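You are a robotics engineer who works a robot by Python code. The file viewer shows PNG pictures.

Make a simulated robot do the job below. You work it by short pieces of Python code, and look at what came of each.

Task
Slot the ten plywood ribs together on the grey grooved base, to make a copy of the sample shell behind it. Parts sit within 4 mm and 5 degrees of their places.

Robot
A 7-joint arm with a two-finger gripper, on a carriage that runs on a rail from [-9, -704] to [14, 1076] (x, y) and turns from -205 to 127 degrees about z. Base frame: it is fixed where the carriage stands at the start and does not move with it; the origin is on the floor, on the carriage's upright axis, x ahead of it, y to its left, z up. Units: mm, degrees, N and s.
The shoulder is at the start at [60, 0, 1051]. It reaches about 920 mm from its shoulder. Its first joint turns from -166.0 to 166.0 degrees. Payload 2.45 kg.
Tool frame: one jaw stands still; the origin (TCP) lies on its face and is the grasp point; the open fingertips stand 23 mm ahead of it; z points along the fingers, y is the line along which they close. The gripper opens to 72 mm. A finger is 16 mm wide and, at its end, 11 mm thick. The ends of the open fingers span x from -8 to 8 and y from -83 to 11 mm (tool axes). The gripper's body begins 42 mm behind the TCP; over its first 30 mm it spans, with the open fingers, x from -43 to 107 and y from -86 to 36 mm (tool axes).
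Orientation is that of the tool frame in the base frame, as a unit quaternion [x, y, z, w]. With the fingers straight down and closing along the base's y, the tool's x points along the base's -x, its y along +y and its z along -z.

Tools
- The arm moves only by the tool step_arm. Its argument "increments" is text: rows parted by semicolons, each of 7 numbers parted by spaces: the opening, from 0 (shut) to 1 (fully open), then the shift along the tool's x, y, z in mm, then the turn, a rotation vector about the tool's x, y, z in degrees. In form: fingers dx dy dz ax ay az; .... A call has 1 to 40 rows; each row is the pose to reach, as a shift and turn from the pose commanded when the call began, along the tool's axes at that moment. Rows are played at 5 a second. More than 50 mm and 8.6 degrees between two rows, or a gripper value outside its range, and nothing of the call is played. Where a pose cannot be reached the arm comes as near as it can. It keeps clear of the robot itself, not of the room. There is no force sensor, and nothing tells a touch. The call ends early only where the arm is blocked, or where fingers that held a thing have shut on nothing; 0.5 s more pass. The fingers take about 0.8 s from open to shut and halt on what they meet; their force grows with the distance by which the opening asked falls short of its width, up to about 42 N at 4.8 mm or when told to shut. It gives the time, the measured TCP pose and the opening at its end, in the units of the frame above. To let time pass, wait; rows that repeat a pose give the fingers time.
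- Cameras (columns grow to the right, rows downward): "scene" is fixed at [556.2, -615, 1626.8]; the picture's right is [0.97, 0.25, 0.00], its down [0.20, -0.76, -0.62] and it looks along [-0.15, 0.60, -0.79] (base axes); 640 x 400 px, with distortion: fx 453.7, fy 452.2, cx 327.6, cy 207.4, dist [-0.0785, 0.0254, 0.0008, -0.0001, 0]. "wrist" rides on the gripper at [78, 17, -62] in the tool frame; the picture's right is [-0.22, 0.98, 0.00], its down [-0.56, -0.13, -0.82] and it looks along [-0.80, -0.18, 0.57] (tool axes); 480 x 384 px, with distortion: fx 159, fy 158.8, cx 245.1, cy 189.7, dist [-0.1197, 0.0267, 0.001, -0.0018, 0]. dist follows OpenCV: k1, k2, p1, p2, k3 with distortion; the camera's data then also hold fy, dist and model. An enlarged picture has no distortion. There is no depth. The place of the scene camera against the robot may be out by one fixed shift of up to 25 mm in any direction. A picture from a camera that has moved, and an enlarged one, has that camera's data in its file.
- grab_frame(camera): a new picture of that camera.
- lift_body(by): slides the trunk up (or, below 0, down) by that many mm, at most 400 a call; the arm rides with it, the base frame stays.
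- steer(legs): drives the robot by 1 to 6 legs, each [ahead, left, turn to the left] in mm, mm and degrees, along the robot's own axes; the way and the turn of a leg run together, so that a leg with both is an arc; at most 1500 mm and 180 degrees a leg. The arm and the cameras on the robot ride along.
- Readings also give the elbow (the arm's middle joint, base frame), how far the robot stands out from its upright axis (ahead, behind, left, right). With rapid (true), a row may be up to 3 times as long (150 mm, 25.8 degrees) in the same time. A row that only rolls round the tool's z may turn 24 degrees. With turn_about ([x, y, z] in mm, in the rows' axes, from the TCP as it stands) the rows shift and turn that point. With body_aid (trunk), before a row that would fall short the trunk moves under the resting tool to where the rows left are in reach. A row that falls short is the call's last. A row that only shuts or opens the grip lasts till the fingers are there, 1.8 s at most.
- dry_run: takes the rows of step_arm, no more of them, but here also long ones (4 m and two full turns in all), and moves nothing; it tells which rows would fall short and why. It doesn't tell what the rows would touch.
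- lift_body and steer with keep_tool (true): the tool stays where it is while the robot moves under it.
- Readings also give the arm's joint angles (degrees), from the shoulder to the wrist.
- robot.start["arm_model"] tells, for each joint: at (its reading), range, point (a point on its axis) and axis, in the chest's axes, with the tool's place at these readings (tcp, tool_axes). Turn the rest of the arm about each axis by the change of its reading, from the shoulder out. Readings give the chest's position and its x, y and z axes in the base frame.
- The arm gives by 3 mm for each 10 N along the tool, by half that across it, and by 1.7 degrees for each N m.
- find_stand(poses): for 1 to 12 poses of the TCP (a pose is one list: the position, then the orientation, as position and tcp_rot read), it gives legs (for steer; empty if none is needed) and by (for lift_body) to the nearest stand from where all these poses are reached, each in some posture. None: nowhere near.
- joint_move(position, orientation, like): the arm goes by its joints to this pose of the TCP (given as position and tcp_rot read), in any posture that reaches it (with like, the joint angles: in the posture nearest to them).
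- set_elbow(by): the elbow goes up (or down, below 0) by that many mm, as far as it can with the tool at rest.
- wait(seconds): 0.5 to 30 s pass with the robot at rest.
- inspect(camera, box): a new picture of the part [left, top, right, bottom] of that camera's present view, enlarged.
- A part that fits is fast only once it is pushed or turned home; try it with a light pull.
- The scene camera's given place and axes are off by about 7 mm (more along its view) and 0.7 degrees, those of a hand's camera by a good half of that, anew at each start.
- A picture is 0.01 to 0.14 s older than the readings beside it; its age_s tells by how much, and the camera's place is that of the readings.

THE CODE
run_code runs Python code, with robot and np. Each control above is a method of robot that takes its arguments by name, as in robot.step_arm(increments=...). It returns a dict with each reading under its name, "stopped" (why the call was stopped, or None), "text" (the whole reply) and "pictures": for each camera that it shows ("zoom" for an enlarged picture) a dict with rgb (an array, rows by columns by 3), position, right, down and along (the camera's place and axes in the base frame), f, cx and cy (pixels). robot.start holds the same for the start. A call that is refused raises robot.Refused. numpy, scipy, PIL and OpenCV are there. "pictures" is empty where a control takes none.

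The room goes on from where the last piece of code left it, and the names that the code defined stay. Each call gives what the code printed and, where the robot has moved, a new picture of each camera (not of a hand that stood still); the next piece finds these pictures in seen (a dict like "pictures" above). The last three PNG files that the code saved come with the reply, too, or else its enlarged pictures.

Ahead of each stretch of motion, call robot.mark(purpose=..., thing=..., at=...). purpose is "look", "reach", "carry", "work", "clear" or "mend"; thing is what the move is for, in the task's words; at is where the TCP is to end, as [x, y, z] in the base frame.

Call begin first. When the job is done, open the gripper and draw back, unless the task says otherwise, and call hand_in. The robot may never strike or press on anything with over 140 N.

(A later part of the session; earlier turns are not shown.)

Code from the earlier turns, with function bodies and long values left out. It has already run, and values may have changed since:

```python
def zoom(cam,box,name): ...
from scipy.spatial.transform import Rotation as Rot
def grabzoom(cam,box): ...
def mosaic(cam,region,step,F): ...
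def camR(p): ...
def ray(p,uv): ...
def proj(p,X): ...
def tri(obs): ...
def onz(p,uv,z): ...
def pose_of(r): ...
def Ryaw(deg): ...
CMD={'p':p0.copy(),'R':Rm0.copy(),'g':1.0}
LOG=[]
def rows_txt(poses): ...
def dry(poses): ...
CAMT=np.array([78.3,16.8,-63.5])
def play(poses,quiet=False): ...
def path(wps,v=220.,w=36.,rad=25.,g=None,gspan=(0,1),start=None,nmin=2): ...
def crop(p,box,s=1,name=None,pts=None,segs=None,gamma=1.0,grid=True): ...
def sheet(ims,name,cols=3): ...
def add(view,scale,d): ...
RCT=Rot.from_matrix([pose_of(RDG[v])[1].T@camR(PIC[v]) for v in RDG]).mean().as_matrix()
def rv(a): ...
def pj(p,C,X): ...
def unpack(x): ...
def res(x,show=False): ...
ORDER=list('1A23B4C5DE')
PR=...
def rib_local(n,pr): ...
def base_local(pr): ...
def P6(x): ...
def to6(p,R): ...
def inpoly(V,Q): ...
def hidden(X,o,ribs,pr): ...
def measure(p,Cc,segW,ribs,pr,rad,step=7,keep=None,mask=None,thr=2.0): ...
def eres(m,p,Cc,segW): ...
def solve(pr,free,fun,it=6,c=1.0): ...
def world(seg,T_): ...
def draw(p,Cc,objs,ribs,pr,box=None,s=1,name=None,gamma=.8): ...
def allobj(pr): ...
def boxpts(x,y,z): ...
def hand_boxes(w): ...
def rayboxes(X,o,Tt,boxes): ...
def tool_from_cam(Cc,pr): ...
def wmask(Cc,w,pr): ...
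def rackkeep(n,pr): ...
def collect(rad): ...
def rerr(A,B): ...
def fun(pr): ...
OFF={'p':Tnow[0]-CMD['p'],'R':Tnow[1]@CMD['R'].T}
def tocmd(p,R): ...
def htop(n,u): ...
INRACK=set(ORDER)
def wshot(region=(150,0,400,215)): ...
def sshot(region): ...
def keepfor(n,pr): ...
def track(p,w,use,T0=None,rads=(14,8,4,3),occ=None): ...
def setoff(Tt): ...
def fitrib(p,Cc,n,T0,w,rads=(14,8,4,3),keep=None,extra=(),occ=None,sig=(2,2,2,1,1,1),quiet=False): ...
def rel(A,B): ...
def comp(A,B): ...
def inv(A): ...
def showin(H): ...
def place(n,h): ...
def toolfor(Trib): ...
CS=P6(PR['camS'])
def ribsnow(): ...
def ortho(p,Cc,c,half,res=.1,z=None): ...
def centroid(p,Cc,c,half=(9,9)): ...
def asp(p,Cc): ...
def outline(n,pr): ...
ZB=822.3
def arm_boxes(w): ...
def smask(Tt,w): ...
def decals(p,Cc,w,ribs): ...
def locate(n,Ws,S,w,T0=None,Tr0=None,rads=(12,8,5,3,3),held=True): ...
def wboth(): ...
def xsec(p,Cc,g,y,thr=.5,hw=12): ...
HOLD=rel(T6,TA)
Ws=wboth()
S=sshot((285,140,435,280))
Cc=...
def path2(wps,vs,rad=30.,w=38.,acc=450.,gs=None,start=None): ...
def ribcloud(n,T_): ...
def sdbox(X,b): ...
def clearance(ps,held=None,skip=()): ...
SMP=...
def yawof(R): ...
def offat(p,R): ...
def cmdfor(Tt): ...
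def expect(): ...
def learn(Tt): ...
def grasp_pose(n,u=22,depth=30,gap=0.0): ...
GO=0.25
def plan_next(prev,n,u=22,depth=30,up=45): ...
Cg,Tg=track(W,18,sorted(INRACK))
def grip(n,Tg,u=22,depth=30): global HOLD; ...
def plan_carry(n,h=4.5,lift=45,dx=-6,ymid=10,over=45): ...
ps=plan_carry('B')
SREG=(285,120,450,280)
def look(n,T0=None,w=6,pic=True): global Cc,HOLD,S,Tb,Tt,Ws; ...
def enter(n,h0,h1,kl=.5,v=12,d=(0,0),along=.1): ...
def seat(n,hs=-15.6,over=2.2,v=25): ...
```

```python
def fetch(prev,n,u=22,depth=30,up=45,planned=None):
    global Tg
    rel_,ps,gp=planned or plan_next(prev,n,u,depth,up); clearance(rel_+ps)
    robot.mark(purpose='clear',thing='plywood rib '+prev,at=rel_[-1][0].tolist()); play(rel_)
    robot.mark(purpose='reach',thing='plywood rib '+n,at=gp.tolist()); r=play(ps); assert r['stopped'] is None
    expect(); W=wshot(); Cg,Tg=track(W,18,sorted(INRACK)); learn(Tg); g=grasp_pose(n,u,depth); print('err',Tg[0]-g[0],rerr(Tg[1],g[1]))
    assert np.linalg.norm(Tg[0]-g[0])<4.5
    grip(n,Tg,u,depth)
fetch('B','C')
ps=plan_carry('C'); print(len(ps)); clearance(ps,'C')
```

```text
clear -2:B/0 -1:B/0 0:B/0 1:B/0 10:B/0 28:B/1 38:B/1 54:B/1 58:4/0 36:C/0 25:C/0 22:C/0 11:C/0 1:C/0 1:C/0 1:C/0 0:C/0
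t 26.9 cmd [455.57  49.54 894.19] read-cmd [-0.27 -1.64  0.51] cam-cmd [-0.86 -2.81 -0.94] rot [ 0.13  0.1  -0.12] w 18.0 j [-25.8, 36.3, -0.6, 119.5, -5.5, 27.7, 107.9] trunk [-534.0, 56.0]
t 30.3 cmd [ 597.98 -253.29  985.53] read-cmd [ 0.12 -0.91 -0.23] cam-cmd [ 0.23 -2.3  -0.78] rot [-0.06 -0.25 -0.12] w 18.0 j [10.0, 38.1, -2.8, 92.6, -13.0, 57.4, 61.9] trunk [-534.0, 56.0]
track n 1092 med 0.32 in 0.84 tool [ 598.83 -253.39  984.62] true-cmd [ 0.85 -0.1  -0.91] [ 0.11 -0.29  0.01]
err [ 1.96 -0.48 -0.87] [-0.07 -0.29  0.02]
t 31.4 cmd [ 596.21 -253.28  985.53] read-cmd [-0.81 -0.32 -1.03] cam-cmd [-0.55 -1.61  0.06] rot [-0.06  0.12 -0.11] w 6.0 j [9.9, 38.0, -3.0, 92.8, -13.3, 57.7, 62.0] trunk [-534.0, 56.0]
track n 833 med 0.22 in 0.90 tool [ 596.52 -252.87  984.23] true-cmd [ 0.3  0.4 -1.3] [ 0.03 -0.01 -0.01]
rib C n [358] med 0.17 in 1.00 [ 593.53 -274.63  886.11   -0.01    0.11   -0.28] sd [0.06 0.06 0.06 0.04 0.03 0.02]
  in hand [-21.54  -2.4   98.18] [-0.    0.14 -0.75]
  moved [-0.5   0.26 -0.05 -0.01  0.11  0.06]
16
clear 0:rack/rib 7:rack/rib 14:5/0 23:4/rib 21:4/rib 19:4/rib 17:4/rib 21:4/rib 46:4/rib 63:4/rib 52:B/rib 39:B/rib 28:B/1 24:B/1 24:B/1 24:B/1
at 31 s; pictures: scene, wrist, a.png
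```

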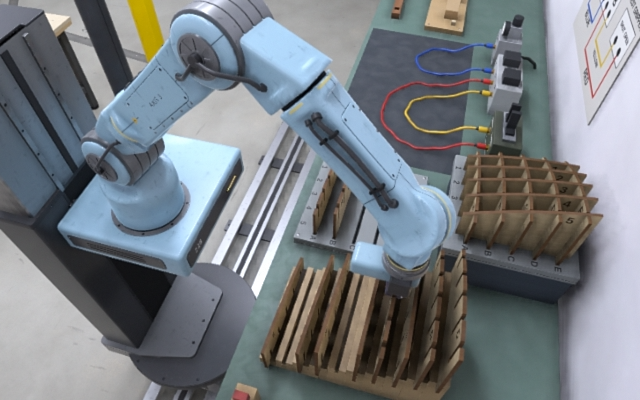

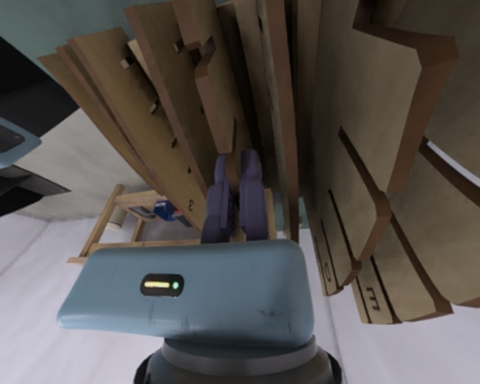

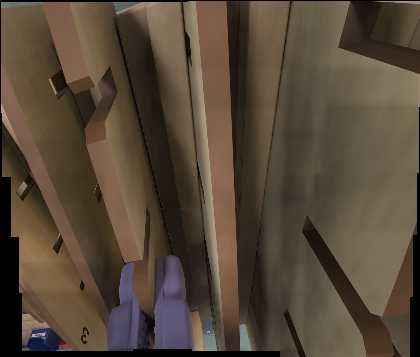

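```python
robot.mark(purpose='carry',thing='plywood rib C',at=toolfor(place('C',-15.6))[0].tolist())
play(ps); INRACK.discard('C'); expect(); look('C'); learn(Tt)
```

```text
t 34.9 cmd [498.45  48.02 924.26] read-cmd [-1.15 -0.12 -1.76] cam-cmd [ 0.11 -1.67 -1.99] rot [-0.07  0.12 -0.03] w 6.0 j [-23.4, 36.2, -0.4, 110.9, -9.5, 38.6, 103.7] trunk [-534.0, 56.0]
 fit wA:205/0.29 wB:291/0.15 wC:351/0.14 w4:9/0.12 w5:101/0.14 wD:268/0.11 wE:286/0.11 sC:304/0.12 dec D[-0.1  0.1] E[-0.7  0.1]
 tool [496.68  46.94 924.95] true-cmd [-1.76 -1.08  0.69] [0.08 0.14 0.07]
  in hand [-21.44  -2.62  98.34] [ 0.08  0.23 -0.7 ]
 rib vs place: across,along,height [-0.52 -0.17  4.36] pitch,lean,yaw [0.13 0.35 0.01]
at 35 s; pictures: scene, wrist, b.png
```

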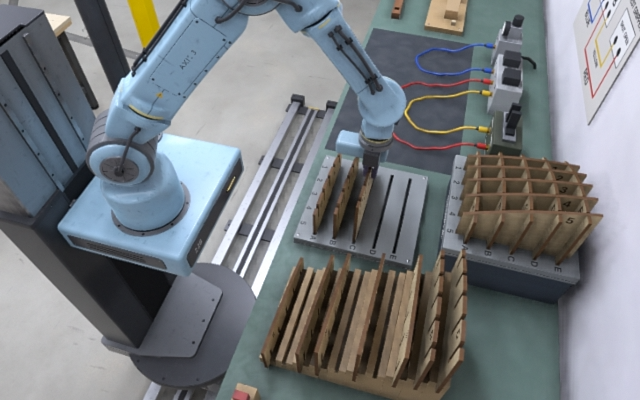

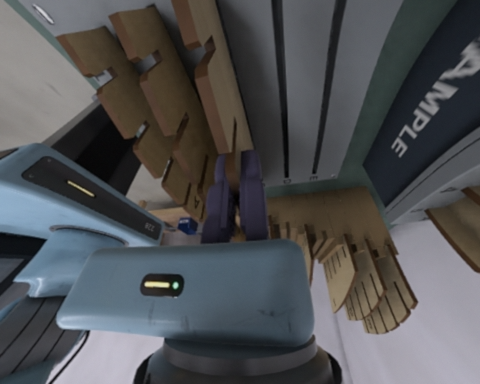

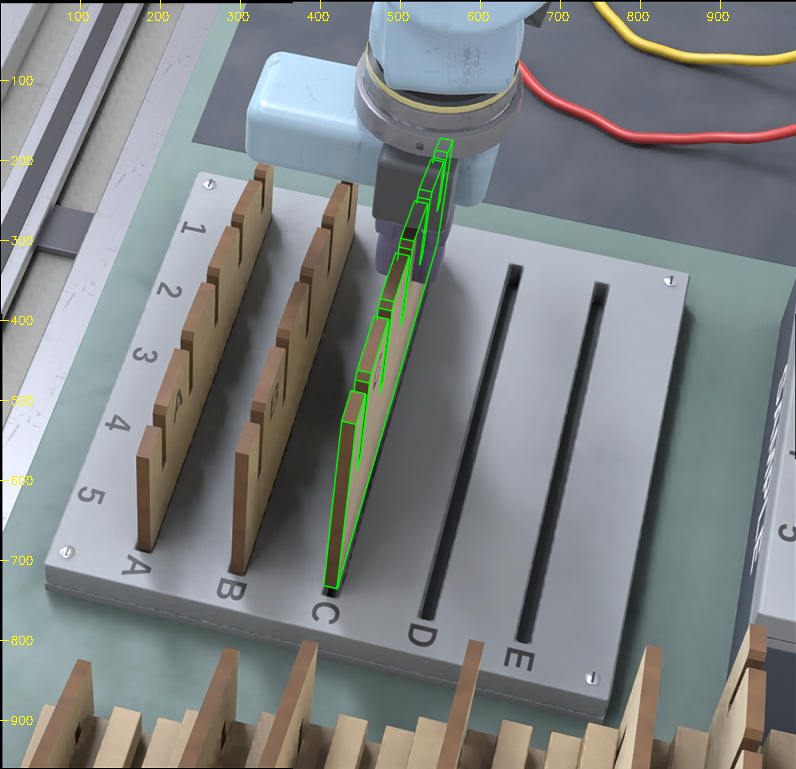

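```python
def entered(n,h): 
    e=rel(place(n,0),Tb); return e[0][2]<h and abs(Rot.from_matrix(e[1]).as_rotvec(degrees=True)[0])<.6
enter('C',2.2,-3.5); look('C')
if entered('C',-2): seat('C')
```

```text
t 36.2 cmd [498.67  48.52 916.35] read-cmd [ 1.03 -0.42  0.05] cam-cmd [-0.03 -2.31  0.05] rot [ 0.15  0.21 -0.03] w 6.0 j [-23.5, 37.1, -0.5, 110.9, -9.1, 37.4, 104.0] trunk [-534.0, 56.0]
 fit wA:182/0.28 wB:298/0.15 wC:304/0.23 w4:3/0.11 w5:104/0.14 wD:272/0.11 wE:286/0.11 sC:245/0.14 dec D[-0.1  0.1] E[-0.7  0.1]
 tool [497.37  47.65 916.8 ] true-cmd [-1.3  -0.87  0.45] [0.21 0.29 0.06]
  in hand [-21.54  -2.64  98.21] [ 0.09  0.15 -0.69]
 rib vs place: across,along,height [ 0.19  0.44 -3.66] pitch,lean,yaw [ 0.06  0.33 -0.01]
t 37.2 cmd [498.21  48.35 902.21] read-cmd [-1.11 -1.65  1.79] cam-cmd [-1.1  -2.89  2.07] rot [ 0.02 -0.2   0.05] w 6.0 j [-24.0, 38.2, -0.9, 111.7, -8.4, 34.4, 105.1] trunk [-534.0, 56.0]
 fit wA:136/0.29 wB:282/0.15 wC:305/0.20 w5:104/0.16 wD:287/0.11 wE:294/0.10 sC:235/0.13 dec D[0.1 0.1] E[-0.7  0.1]
 tool [496.48  47.38 904.97] true-cmd [-1.73 -0.97  2.76] [ 0.08 -0.12  0.05]
  in hand [-21.54  -2.69  98.2 ] [ 0.13  0.15 -0.69]
 rib vs place: across,along,height [  0.36  -0.11 -15.45] pitch,lean,yaw [-0.12 -0.28 -0.02]
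at 37 s; pictures: scene, wrist, b.png
```

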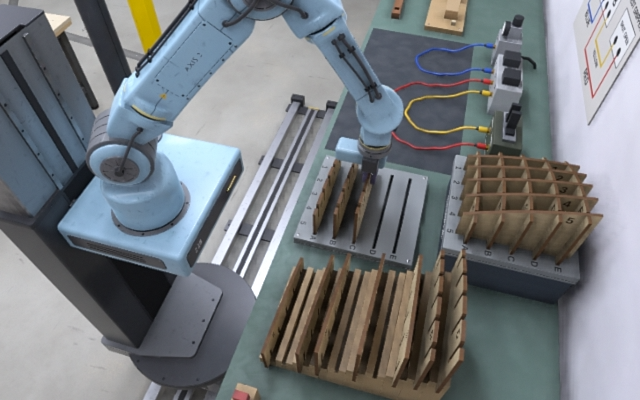

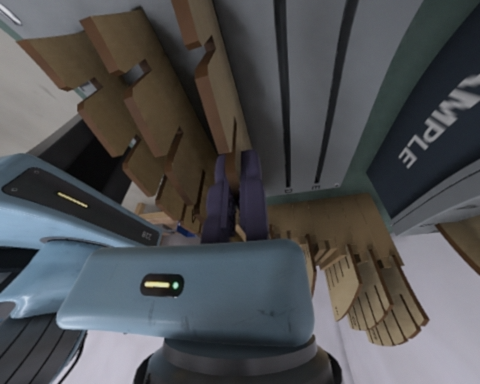

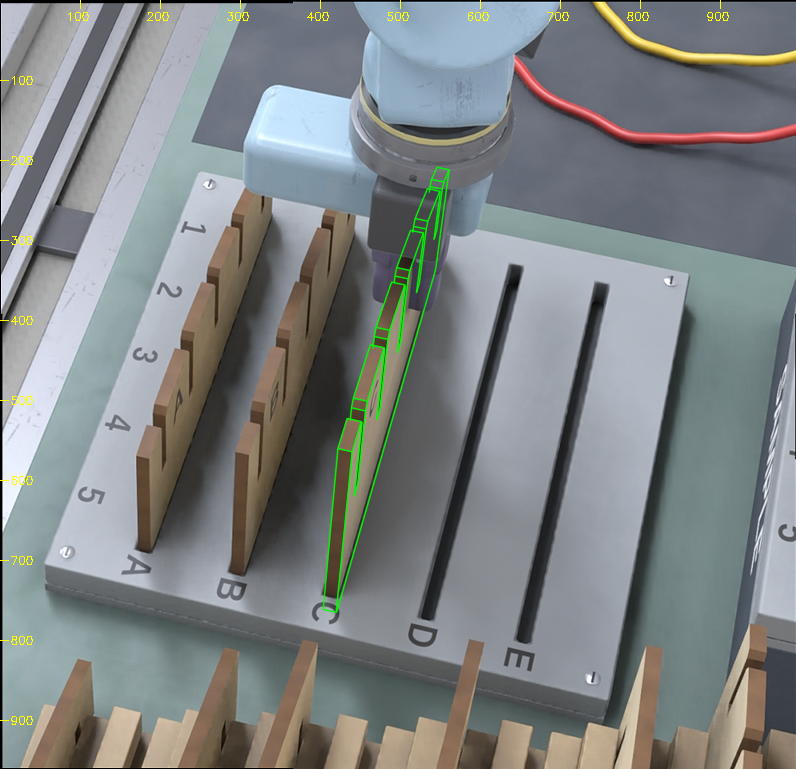

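```python
fetch('C','D')
ps=plan_carry('D',lift=48); print(len(ps)); clearance(ps,'D'); dry(ps);
```

```text
clear -1:C/0 -1:C/0 0:C/0 1:C/0 10:C/0 28:C/1 39:C/1 59:C/1 61:5/0 38:D/0 23:D/0 21:D/0 11:E/0 1:D/0 1:D/0 0:D/0 0:D/0
t 37.8 cmd [499.21  48.33 905.21] read-cmd [-1.11 -0.53 -0.81] cam-cmd [-0.9  -2.97 -1.13] rot [ 0.02 -0.2   0.05] w 18.0 j [-23.9, 38.2, -0.9, 111.6, -8.4, 34.6, 105.0] trunk [-534.0, 56.0]
Traceback (most recent call last):
  File "code33", line 2, in <module>
    fetch('C','D')
    ~~~~~^^^^^^^^^
  File "code30", line 6, in fetch
    robot.mark(purpose='reach',thing='plywood rib '+n,at=gp.tolist()); r=play(ps); assert r['stopped'] is None
                                                                         ~~~~^^^^
  File "code9", line 10, in play
    r=robot.step_arm(increments=rows_txt(poses))
Refused: row 5 steps farther than a row can; nothing moved
at 38 s; pictures: scene, wrist
```

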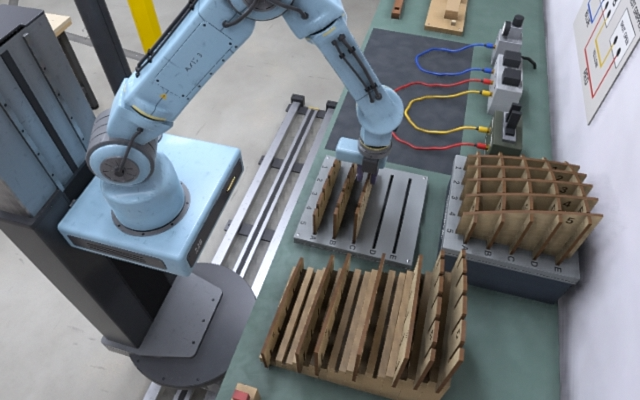

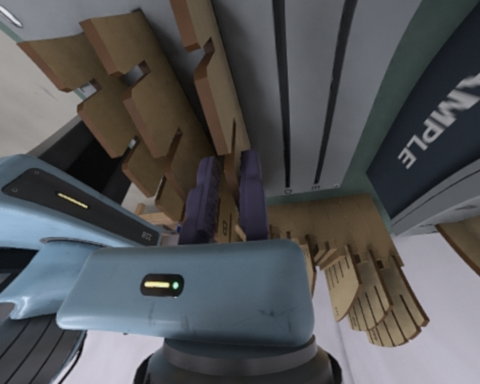

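```python
def plan_next(prev,n,u=22,depth=30,up=45,released=False):
    gp,gR=cmdfor(grasp_pose(n,u,depth,gap=1.5)); c,Rc=CMD['p'],CMD['R']; side=Rc[:,1]
    if released: c=c-side*1.0-[0,0,3]
    rel_=[(c+[0,0,1.5],Rc,GO*.6),(c+side*1.0+[0,0,3],Rc,GO)]
    top=gp+[1.5,0,depth+28]; a=c+side*2.5+[0,0,up+20]
    ps=path2([(c+side*2.5+[0,0,12],Rc),(a,Rc),(top,gR),(gp+[.5,0,10],gR),(gp,gR)],[90,130,240,90,30],rad=[4,(20,45),(45,18),4],start=rel_[-1])
    return rel_,ps,gp
rel_,ps,gp=plan_next('C','D',released=True)
robot.mark(purpose='reach',thing='plywood rib D',at=gp.tolist()); r=play(ps)
expect(); W=wshot(); Cg,Tg=track(W,18,sorted(INRACK)); learn(Tg); g=grasp_pose('D'); print('err',Tg[0]-g[0],rerr(Tg[1],g[1]))
assert np.linalg.norm(Tg[0]-g[0])<4.5
grip('D',Tg)
ps=plan_carry('D',lift=48); print(len(ps)); clearance(ps,'D'); dry(ps);
```

```text
t 41.2 cmd [ 661.61 -253.89 1020.63] read-cmd [-0.01 -0.31  0.17] cam-cmd [-0.83 -1.31  0.1 ] rot [-0.04 -0.23 -0.07] w 18.0 j [8.9, 43.8, -3.1, 73.7, -18.4, 73.6, 58.3] trunk [-534.0, 56.0]
track n 885 med 0.36 in 0.85 tool [ 661.52 -253.14 1021.91] true-cmd [-0.08  0.75  1.28] [-0.   -0.11  0.07]
err [0.77 0.15 2.01] [-0.2   0.04  0.03]
t 42.6 cmd [ 661.03 -253.88 1020.63] read-cmd [-1.33 -1.12  0.27] cam-cmd [-2.26 -2.61 -0.31] rot [-0.04 -0.22 -0.13] w 5.9 j [8.9, 43.7, -3.1, 74.0, -18.3, 73.4, 58.4] trunk [-534.0, 56.0]
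track n 675 med 0.19 in 0.96 tool [ 660.53 -253.15 1021.22] true-cmd [-0.5   0.73  0.6 ] [-0.01 -0.13  0.09]
rib D n [339] med 0.23 in 0.91 [ 657.25 -275.7   912.57   -0.29    0.26   -0.36] sd [0.07 0.07 0.07 0.05 0.04 0.02]
  in hand [-22.19  -2.89 108.74] [ 0.26 -0.08 -0.64]
  moved [-0.67 -0.43  0.43 -0.28  0.22 -0.02]
17
clear 0:rack/rib 6:rack/rib 13:E/0 21:E/0 21:5/rib 20:5/rib 18:5/rib 20:5/rib 44:5/rib 59:5/rib 66:4/rib 52:C/rib 40:C/1 28:C/1 24:C/1 24:C/1 24:C/1
every row is in reach
at 43 s; pictures: scene, wrist, a.png
```

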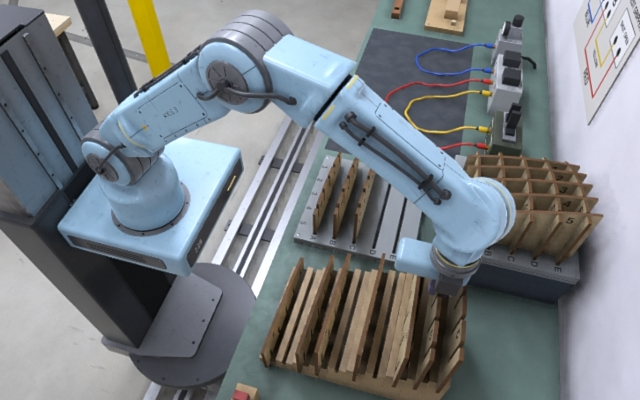

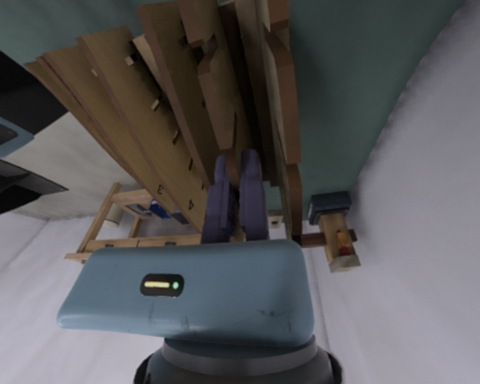

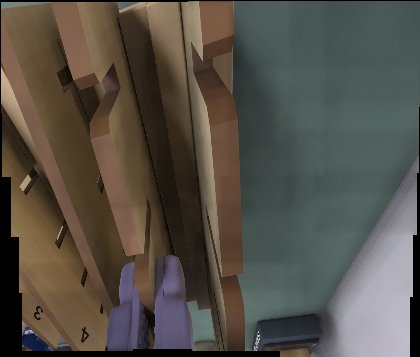

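```python
robot.mark(purpose='carry',thing='plywood rib D',at=toolfor(place('D',-15.6))[0].tolist())
play(ps); INRACK.discard('D'); expect(); look('D'); learn(Tt)
```

```text
t 46.5 cmd [542.48  47.76 934.71] read-cmd [-1.28 -0.16 -0.51] cam-cmd [-1.42 -2.67  1.48] rot [ 0.2  -0.06  0.16] w 5.9 j [-21.4, 38.7, -0.3, 102.2, -11.0, 44.9, 100.0] trunk [-534.0, 56.0]
 fit wA:87/0.59 wB:182/0.92 wC:290/1.64 wD:341/0.12 wE:265/0.19 sD:334/0.55 dec E[-0.9  0.6]
 tool [540.13  48.01 936.1 ] true-cmd [-2.34  0.24  1.39] [ 0.45 -0.25  0.15]
  in hand [-21.66  -2.68 109.21] [ 0.1   0.29 -0.68]
 rib vs place: across,along,height [0.17 2.03 4.39] pitch,lean,yaw [ 0.77 -0.33  0.04]
at 46 s; pictures: scene, wrist, b.png
```

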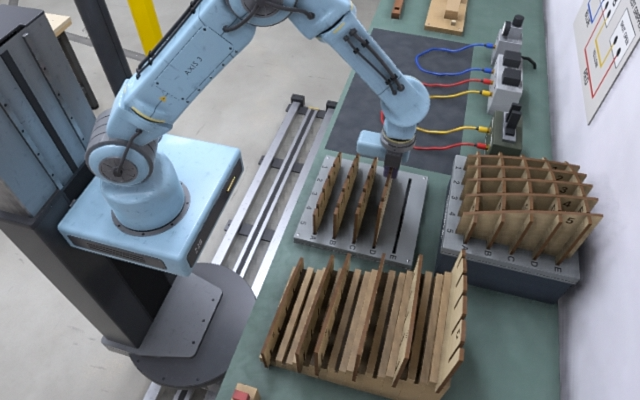

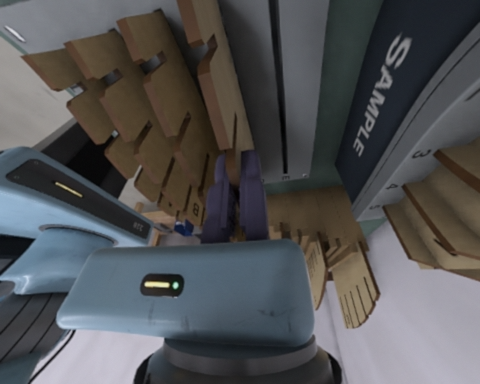

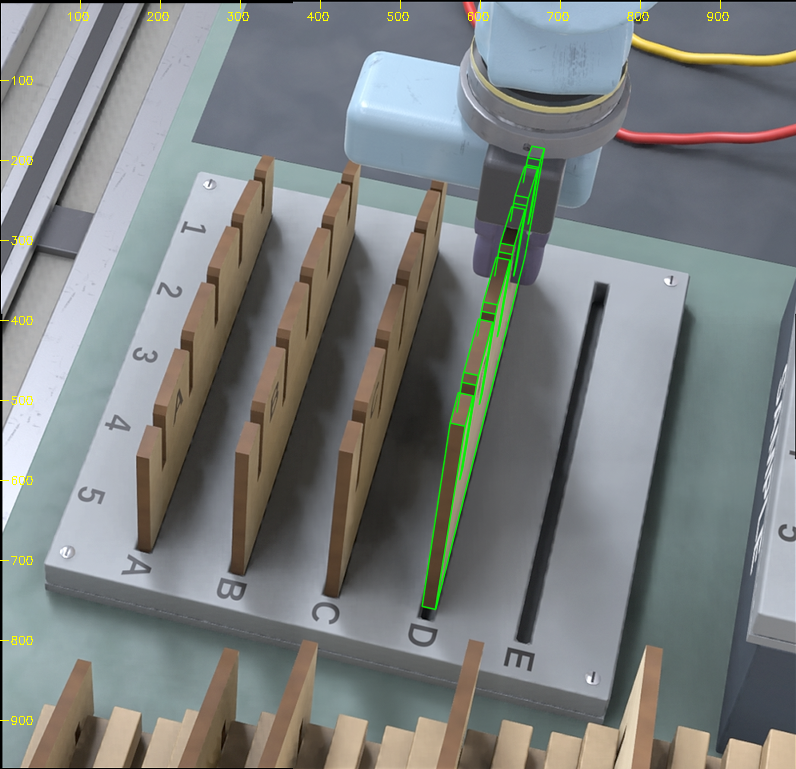

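```python
PLACED=['A','B','C']
def locate(n,Ws,S,w,T0=None,Tr0=None,rads=(12,8,5,3,3),held=True):
    """wrist camera, held rib and placed ribs together, from both cameras"""
    T0=T0 or (CMD['p']+OFF['p'],OFF['R']@CMD['R']); HE=P6(PR['he']); Cc=comp(T0,HE); LOC={m:rib_local(m,PR) for m in ORDER}
    kp=lambda X,I: X[:,2]>ZB+1.0
    free=[m for m in PLACED if m!=n]; B0={m:P6(PR['pose'+m]) for m in free}
    pr={'c':np.zeros(6),'x':np.zeros(6)}; pr.update({m:np.zeros(6) for m in free})
    if n: H0=rel(T0,fitrib(Ws[0],Cc,n,Tr0 or comp(T0,HOLD),w,keep=kp,quiet=True))
    def poses(pr):
        Tt=(T0[0]+pr['c'][:3],rv(pr['c'][3:])@T0[1]); rb={m:comp(B0[m],P6(pr[m])) for m in free}
        if n: rb[n]=comp(comp(Tt,H0),P6(pr['x']))
        return Tt,comp(Tt,HE),rb
    ob=allobj(PR)
    for rad in rads:
        Tt,Cc,rb=poses(pr); ribs=ribsnow(); ribs.update(rb); Ms=[];Ds=[]
        for p in Ws:
            for m in ORDER:
                mm=measure(p,Cc,world(LOC[m],ribs[m]),ribs,PR,rad if m!=n else min(rad,4),step=12,keep=keepfor(m,PR) if m!=n else kp,mask=wmask(Cc,w,PR),thr=3)
                if mm: Ms.append((p,'w',m,mm))
            Ds+=[(p,)+d for d in decals(p,Cc,w,ribs)]
        for m in rb:
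            mm=measure(S,CS,world(LOC[m],rb[m]),ribs,PR,min(rad,5 if m==n else 3),step=6,keep=kp,mask=smask(Tt,w),thr=3)
            if mm: Ms.append((S,'s',m,mm))
        def parts(pr):
            Tt,Cc,rb=poses(pr); wl={m:world(LOC[m],rb[m]) for m in rb}
            return [eres(mm,p,Cc if c=='w' else CS,wl[m] if m in wl else ob[m])*(1.8 if c=='s' else .7 if m in INRACK else 1) for p,c,m,mm in Ms],[(pj(p,Cc,X)[0]-uv) for p,X,uv,_ in Ds]
        def f(pr):
            a,b=parts(pr); rb=poses(pr)[2]; q=[pr['c']/[1,1,1,.3,.3,.3],pr['x']/[1,1,1,.5,.5,.5]]
            for m in free: q.append(to6(*rel(place(m,-15.55 if m.isalpha() else .4),rb[m]))/[.3,.3,.08,.03,.4,.1])
            return np.concatenate(a+b*12),np.concatenate(q)
        solve(pr,list(pr),f,it=5,c=max(.7,rad/4))
    Tt,Cc,rb=poses(pr); a,b=parts(pr)
    print(' fit',' '.join('%s%s:%d/%.2f'%(c,m,len(e),np.median(np.abs(e))) for (p,c,m,mm),e in zip(Ms,a) if len(e)>15),'dec',' '.join('%s%s'%(d[3],np.round(e,1)) for d,e in zip(Ds,b)))
    print(' tool',Tt[0],'true-cmd',Tt[0]-CMD['p'],rerr(Tt[1],CMD['R']))
    print(' placed',' '.join(m+str(to6(*rel(place(m,0),rb[m]))) for m in free))
    for m in rb: PR['pose'+m]=to6(*rb[m])
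    if n:
        showin(rel(Tt,rb[n])); e=rel(place(n,0),rb[n]); print(' rib vs place: across,along,height',e[0],'pitch,lean,yaw',Rot.from_matrix(e[1]).as_rotvec(degrees=True))
    return Tt,Cc,rb.get(n)
SMP.pop()
Tt,Cc,Tb=locate('D',Ws,S,6,T0=Tt); HOLD=rel(Tt,Tb); learn(Tt)
draw(Ws[0],Cc,allobj(PR).values(),ribsnow(),PR,None,.8,'a');
```

```text
fit wA:84/0.19 wB:187/0.10 wC:297/0.16 wD:346/0.17 wE:265/0.16 sA:276/0.18 sB:300/0.18 sC:324/0.20 sD:333/0.42 dec E[-0.3 -0.1]
 tool [540.29  47.85 935.8 ] true-cmd [-2.19  0.09  1.09] [ 0.34 -0.16  0.09]
 placed A[  0.2    0.4  -15.52  -0.03   0.06   0.  ] B[  0.26  -0.18 -15.61  -0.01   0.1    0.01] C[  0.23  -0.28 -15.73   0.     0.05  -0.01]
  in hand [-21.75  -2.65 109.13] [ 0.08  0.23 -0.68]
 rib vs place: across,along,height [0.16 1.58 4.21] pitch,lean,yaw [ 0.61 -0.26 -0.02]
at 46 s; pictures: a.png
```

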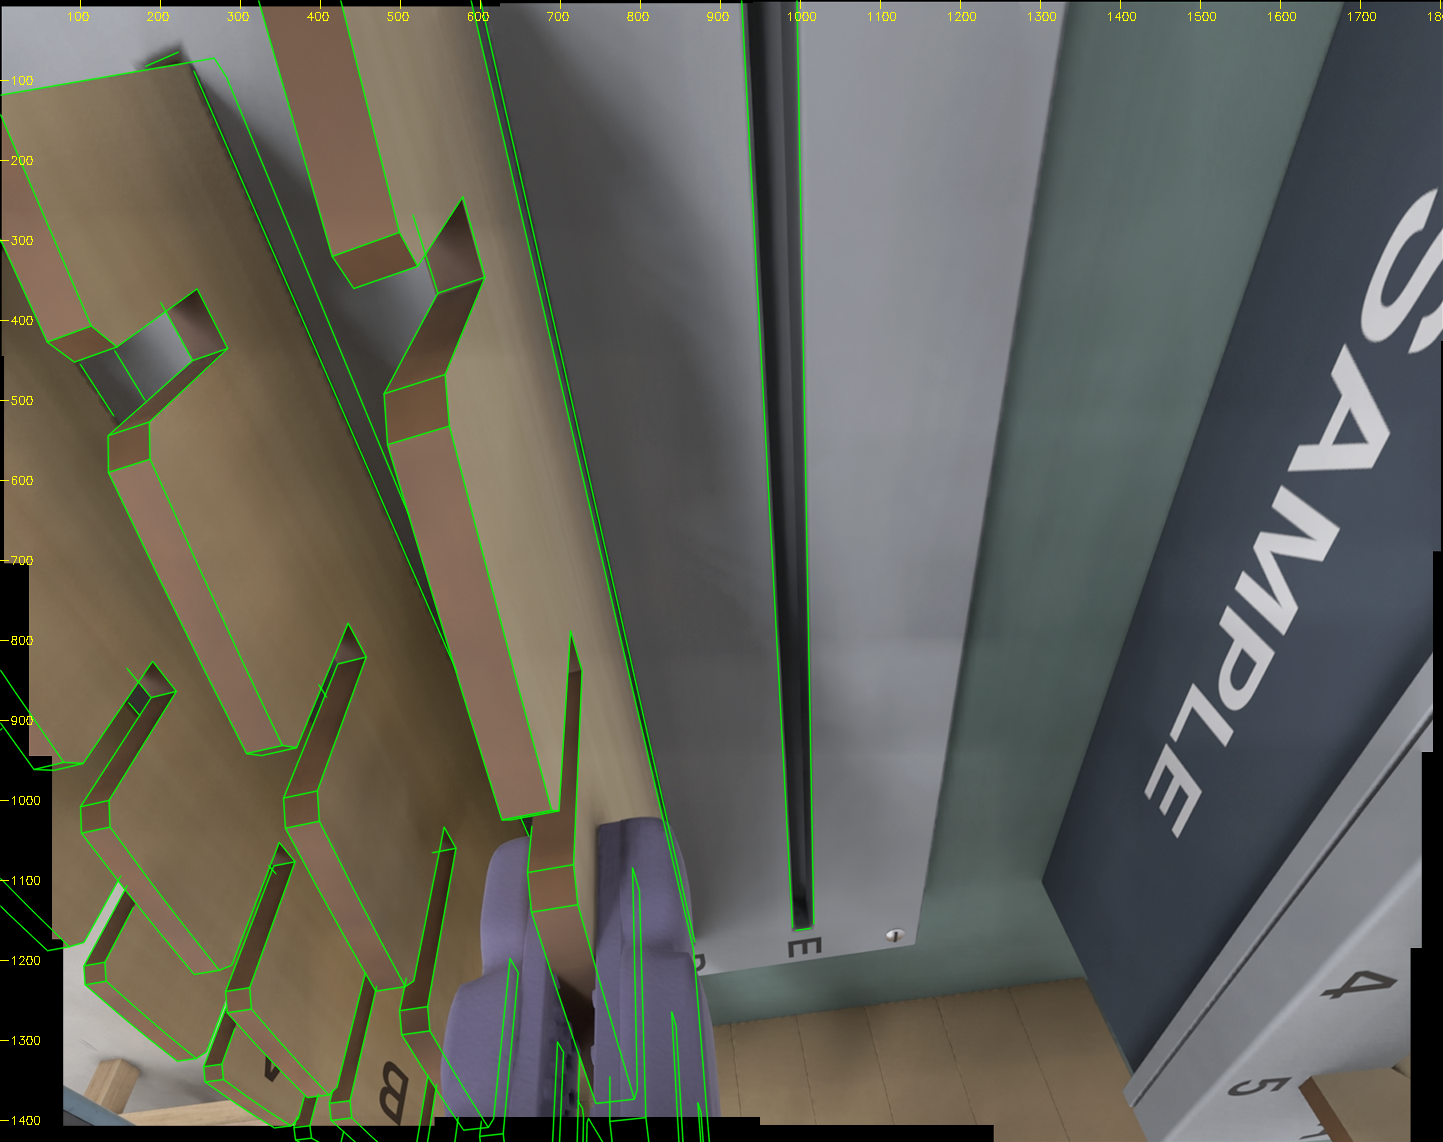

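```python
for n in ORDER:
    hh=np.polyval(PR['top'+n][::-1],np.array([2,1,0,-1,-2])*.4); new=(hh+16)/2-.42 if n.isalpha() else hh/2-.08
    print(n,PR['sl'+n]-new,end=' '); PR['sl'+n]=new
Tt,Cc,Tb=locate('D',Ws,S,6,T0=Tt); HOLD=rel(Tt,Tb); setoff(Tt)
e=to6(*rel(place('D',0),Tb))
if abs(e[0]-.16)<.2:
    enter('D',2.0,-3.5,d=(.15,0),along=0); look('D')
    if entered('D',-2): seat('D')
```

```text
1 [-0.02 -0.13 -0.01 -0.08  0.16] A [ 0.08  0.12  0.03 -0.02  0.06] 2 [-0.27 -0.38 -0.16 -0.15 -0.17] 3 [-0.09 -0.01 -0.04 -0.13 -0.16] B [ 0.09  0.06 -0.02 -0.05  0.05] 4 [-0.02  0.19  0.1   0.08  0.14] C [ 0.2   0.09  0.14  0.06 -1.6 ] 5 [0.18 0.69 0.23 0.07 0.13] D [-1.1   0.34  0.15  0.21  0.19] E [ 0.05 -0.01  0.18  0.26  0.05]  fit wA:85/0.18 wB:187/0.09 wC:297/0.14 wD:346/0.17 wE:265/0.16 sA:276/0.17 sB:300/0.18 sC:322/0.22 sD:333/0.41 dec E[-0.3 -0.1]
 tool [540.29  47.85 935.8 ] true-cmd [-2.19  0.09  1.09] [ 0.34 -0.16  0.09]
 placed A[  0.2    0.41 -15.52  -0.02   0.06   0.  ] B[  0.26  -0.18 -15.62  -0.     0.1    0.01] C[  0.2   -0.27 -15.73   0.     0.07  -0.01]
  in hand [-21.76  -2.65 109.13] [ 0.09  0.22 -0.68]
 rib vs place: across,along,height [0.16 1.57 4.21] pitch,lean,yaw [ 0.6  -0.26 -0.01]
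t 47.7 cmd [542.7   47.34 926.76] read-cmd [0.3  1.46 0.24] cam-cmd [-1.17 -1.11  0.59] rot [-0.17 -0.03 -0.02] w 5.9 j [-22.3, 39.7, -1.2, 102.1, -11.6, 44.6, 100.8] trunk [-534.0, 56.0]
 fit wA:65/0.19 wB:168/0.12 wC:307/0.14 wD:298/0.16 wE:264/0.17 sA:279/0.17 sB:290/0.17 sC:310/0.22 sD:277/0.37 dec E[-0.2 -0.1]
 tool [540.81  47.25 927.48] true-cmd [-1.9  -0.08  0.72] [-0.14 -0.14  0.05]
 placed A[  0.2    0.39 -15.5   -0.03   0.06   0.  ] B[  0.25  -0.18 -15.59   0.     0.1    0.01] C[  0.19  -0.29 -15.72   0.     0.08  -0.  ]
  in hand [-21.77  -2.76 109.13] [ 0.16  0.22 -0.72]
 rib vs place: across,along,height [ 0.27 -1.09 -3.68] pitch,lean,yaw [-0.48 -0.03 -0.01]
t 48.7 cmd [542.63  47.53 912.83] read-cmd [-0.33  3.37  6.77] cam-cmd [-1.11  3.57  6.06] rot [-0.59 -0.29  0.3 ] w 5.9 j [-22.6, 40.6, -1.2, 102.0, -11.2, 43.5, 101.2] trunk [-534.0, 56.0]
 fit wB:46/0.81 wC:18/0.74 wD:286/0.13 wE:105/0.55 sA:275/0.17 sB:273/0.17 sC:290/0.21 sD:244/0.82 dec 
 tool [540.15  47.91 915.27] true-cmd [-2.47  0.38  2.43] [ 0.14 -0.17  0.53]
 placed A[  0.19   0.44 -15.57  -0.03   0.06   0.  ] B[  0.27  -0.24 -15.55  -0.     0.1    0.01] C[  0.24  -0.4  -15.61  -0.01   0.05  -0.01]
  in hand [-26.26  -2.86 107.57] [ 0.2  -2.62 -0.65]
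 rib vs place: across,along,height [ -0.32  -3.76 -14.58] pitch,lean,yaw [-2.7   0.01  0.4 ]
at 49 s; pictures: scene, wrist, b.png
```

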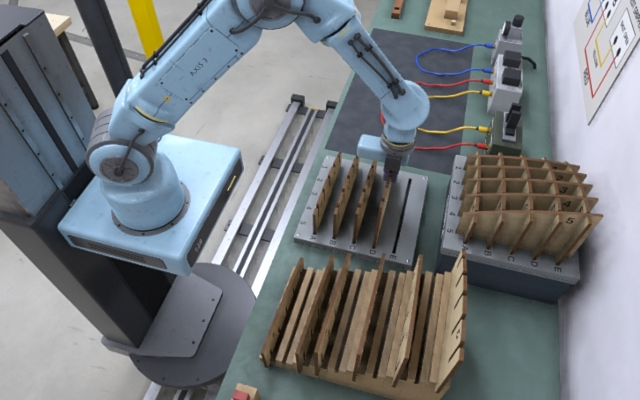

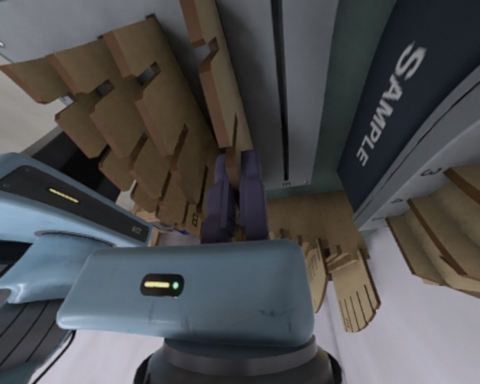

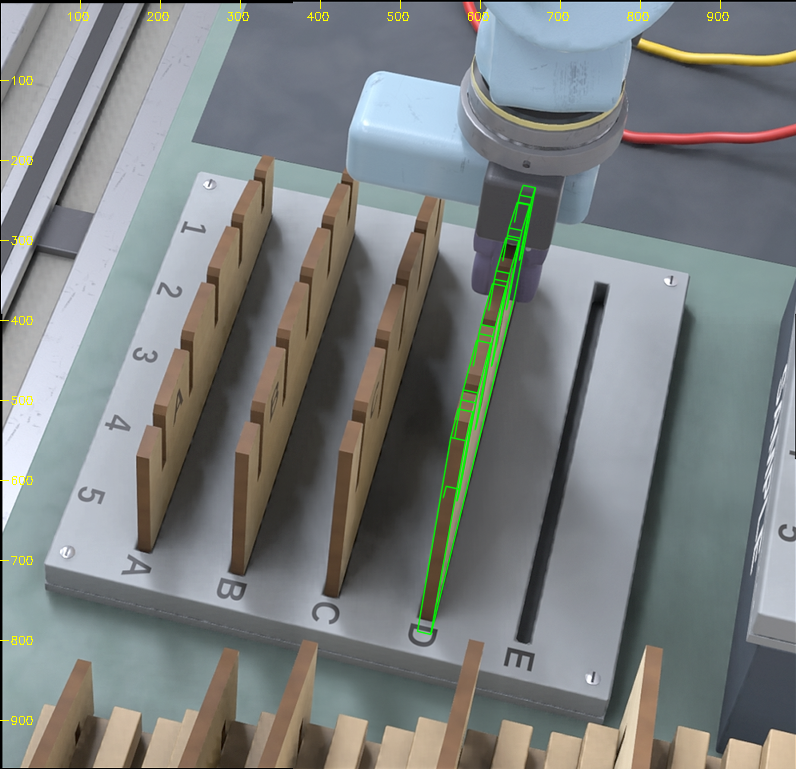

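```python
def Tread():
    rr=LOG[-1]; pm,Rm=pose_of(rr); o=offat(CMD['p'],CMD['R']); Rt=rr['cam'][1]@RCT.T
    p=(pm+[.5,.5,0]+rr['cam'][0]-Rt@CAMT+[.7,2,0])/2
    return p+o[0],rv((rerr(Rm,CMD['R'])+rerr(Rt,CMD['R']))/2)@CMD['R']
Tt,Cc,Tb=locate('D',Ws,S,6,T0=Tread(),rads=(16,12,8,5,3,3)); HOLD=rel(Tt,Tb)
print('corners',[rel(place('D',0),comp(Tb,(np.array(c,float),np.eye(3))))[0] for c in([0,-110,2],[0,-108,0],[0,108,0],[0,110,2])])
draw(Ws[0],Cc,allobj(PR).values(),ribsnow(),PR,None,.7,'a'); sheet([crop(S,[480,680,600,800],5,gamma=.7),draw(S,CS,[allobj(PR)['D']],ribsnow(),PR,[420,300,720,800],1.2)],'b',2)
```

```text
fit wA:65/0.22 wB:164/0.16 wC:308/0.16 wD:286/0.15 wE:266/0.16 sA:275/0.17 sB:289/0.16 sC:305/0.23 sD:278/0.41 dec E[-0.3 -0.1]
 tool [540.79  51.72 920.15] true-cmd [-1.84  4.2   7.31] [-0.56 -0.2   0.2 ]
 placed A[  0.2    0.4  -15.5   -0.03   0.06   0.01] B[  0.24  -0.19 -15.59   0.     0.11   0.01] C[  0.18  -0.29 -15.73   0.     0.08  -0.  ]
  in hand [-26.21  -2.9  107.63] [ 0.21 -2.59 -0.63]
 rib vs place: across,along,height [ 0.17 -1.2  -9.43] pitch,lean,yaw [-3.37 -0.01  0.05]
corners [array([   0.27, -110.89,   -0.97]), array([   0.27, -109.01,   -3.08]), array([  0.08, 106.62, -15.77]), array([  0.07, 108.73, -13.89])]
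at 49 s; pictures: a.png, b.png
```

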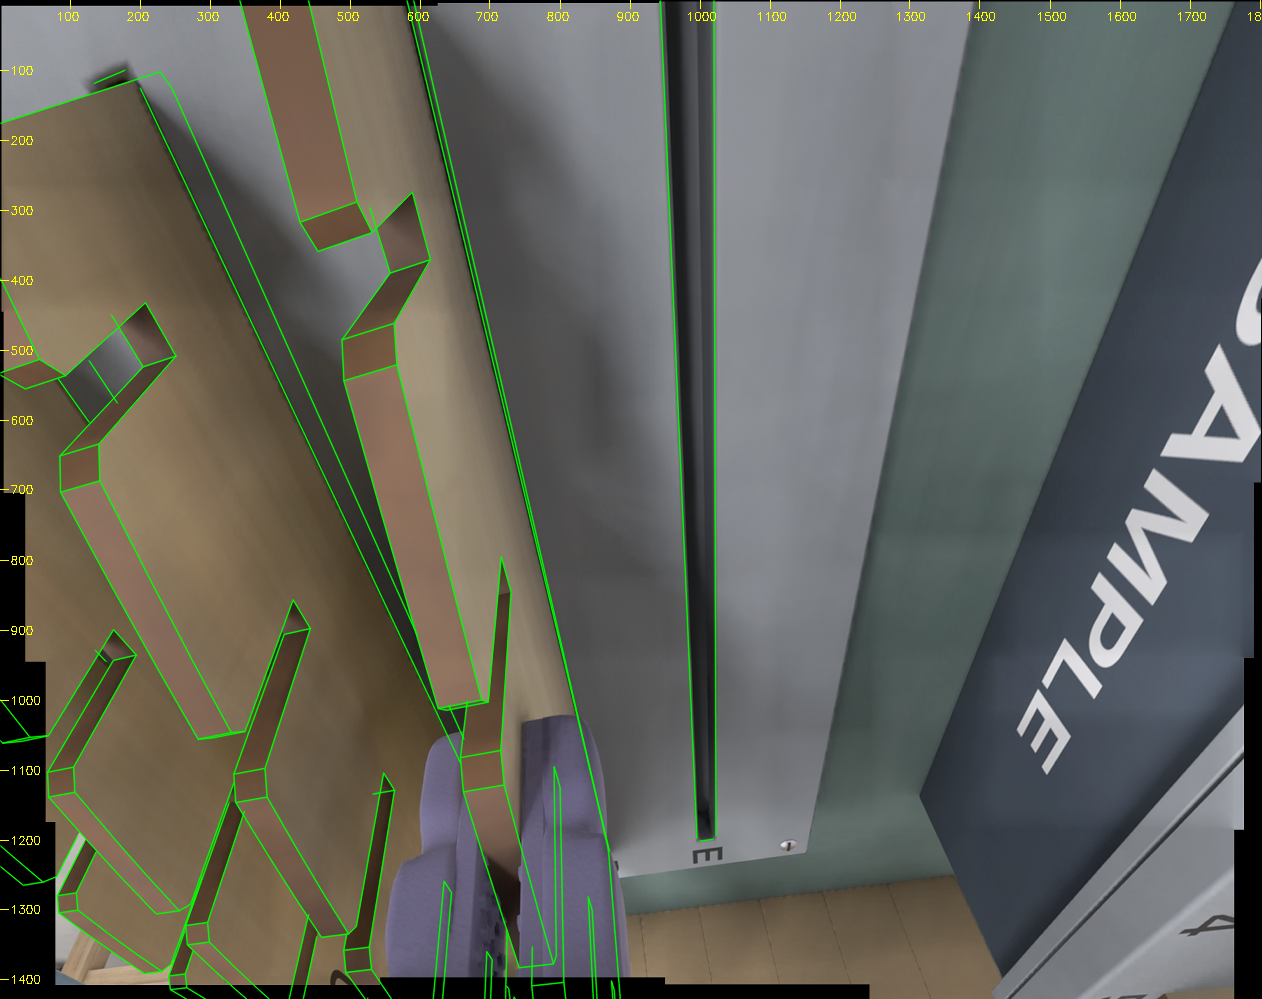

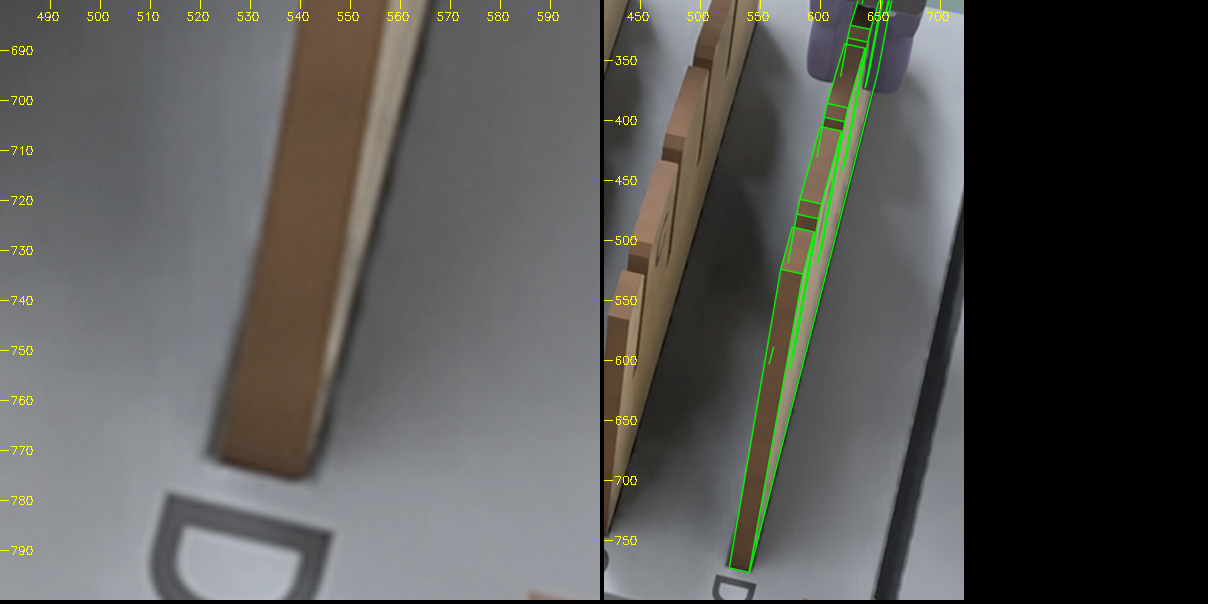

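```python
robot.mark(purpose='mend',thing='plywood rib D',at=toolfor(place('D',-13))[0].tolist())
OFF['p']=np.array([-1.95,0,.8]); OFF['R']=rv([0,-.15,.1])
def tg(n,al,h,pitch,ac=.2): return tocmd(*toolfor(comp(place(n,h),(np.array([ac,al,0]),rv([pitch,0,0])))))
ps=path2([tg('D',-.1,-8.8,-3.2),tg('D',.2,-12.5,0)],[15,7],rad=1); print(len(ps),[p[0]-CMD['p'] for p in ps])
play(ps); look('D',T0=Tread())
```

```text
8 [array([0.05, 1.4 , 2.03]), array([0.12, 3.1 , 4.49]), array([0.18, 4.61, 6.91]), array([0.18, 3.4 , 6.58]), array([0.17, 2.25, 6.11]), array([0.16, 1.1 , 5.64]), array([ 0.16, -0.05,  5.17]), array([ 0.15, -0.76,  4.88])]
t 50.5 cmd [542.78  46.77 917.71] read-cmd [-0.88 -0.97  0.69] cam-cmd [ 0.37 -1.8   0.01] rot [-0.07 -0.01  0.1 ] w 5.9 j [-19.3, 40.2, 1.4, 103.0, -8.4, 41.8, 98.5] trunk [-534.0, 56.0]
 fit wA:45/0.20 wB:147/0.11 wC:322/0.14 wD:287/0.15 wE:304/0.17 sA:276/0.18 sB:273/0.18 sC:292/0.23 sD:269/0.38 dec E[-0.1 -0.1]
 tool [541.18  46.98 919.04] true-cmd [-1.6   0.21  1.33] [-0.25  0.02  0.17]
 placed A[  0.2    0.41 -15.51  -0.03   0.06   0.  ] B[  0.25  -0.18 -15.6   -0.     0.1    0.01] C[  0.17  -0.28 -15.73   0.01   0.08  -0.01]
  in hand [-26.55  -3.   107.47] [ 0.26 -2.82 -0.51]
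 rib vs place: across,along,height [  0.17  -0.41 -11.72] pitch,lean,yaw [-0.49  0.21 -0.05]
at 51 s; pictures: scene, wrist, b.png
```

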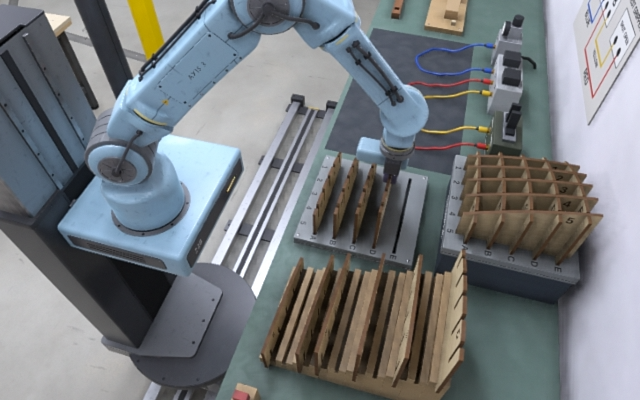

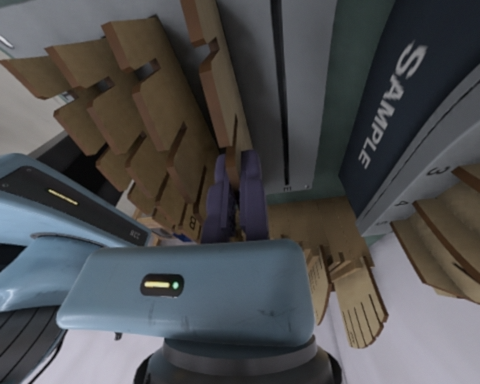

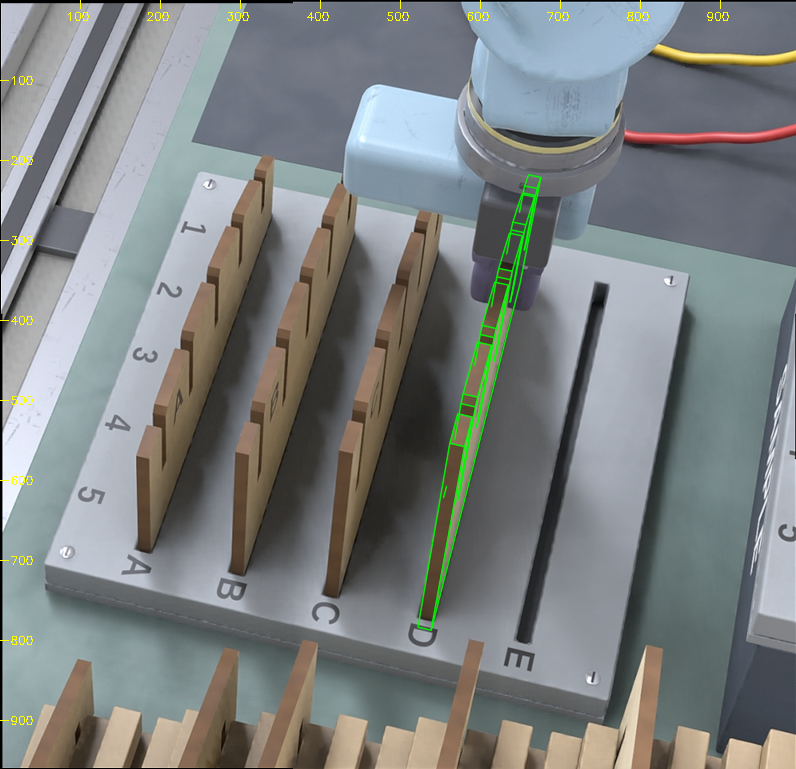

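```python
def seat(n,hs=-15.6,over=2.0,v=25,ac=.2,al=.1):
    robot.mark(purpose='work',thing='plywood rib '+n,at=toolfor(place(n,hs))[0].tolist())
    Tg_=toolfor(comp(place(n,hs),(np.array([ac,al,0]),np.eye(3))))
    dp=Tg_[0]-Tt[0]; dr=rerr(Tg_[1],Tt[1]); Rn=rv(dr*.85)@CMD['R']; pe=CMD['p']+dp*[.85,.85,1]-[0,0,over]
    play(path2([(np.r_[pe[:2],CMD['p'][2]-1.5],Rn),(pe,Rn)],[8,v],rad=.5))
    look(n,T0=Tread())
seat('D')
```

```text
t 51.3 cmd [542.44  46.42 912.03] read-cmd [-0.24 -1.82  2.17] cam-cmd [-1.03 -0.18  2.9 ] rot [-0.33 -0.14 -0.27] w 5.9 j [-19.1, 40.5, 1.6, 103.5, -7.8, 40.4, 98.8] trunk [-534.0, 56.0]
 fit wA:26/0.26 wB:133/0.11 wC:310/0.15 wD:287/0.15 wE:317/0.18 sA:276/0.17 sB:267/0.18 sC:281/0.22 sD:260/0.33 dec E[-0.1 -0.1]
 tool [540.55  46.37 915.47] true-cmd [-1.89 -0.05  3.44] [-0.07 -0.09 -0.08]
 placed A[  0.2    0.41 -15.52  -0.03   0.06   0.  ] B[  0.25  -0.18 -15.59  -0.     0.1    0.01] C[  0.17  -0.29 -15.72   0.     0.08  -0.01]
  in hand [-26.59  -2.97 107.49] [ 0.27 -2.83 -0.63]
 rib vs place: across,along,height [  0.03   0.07 -15.55] pitch,lean,yaw [ 0.09 -0.06 -0.14]
at 51 s; pictures: scene, wrist, b.png
```

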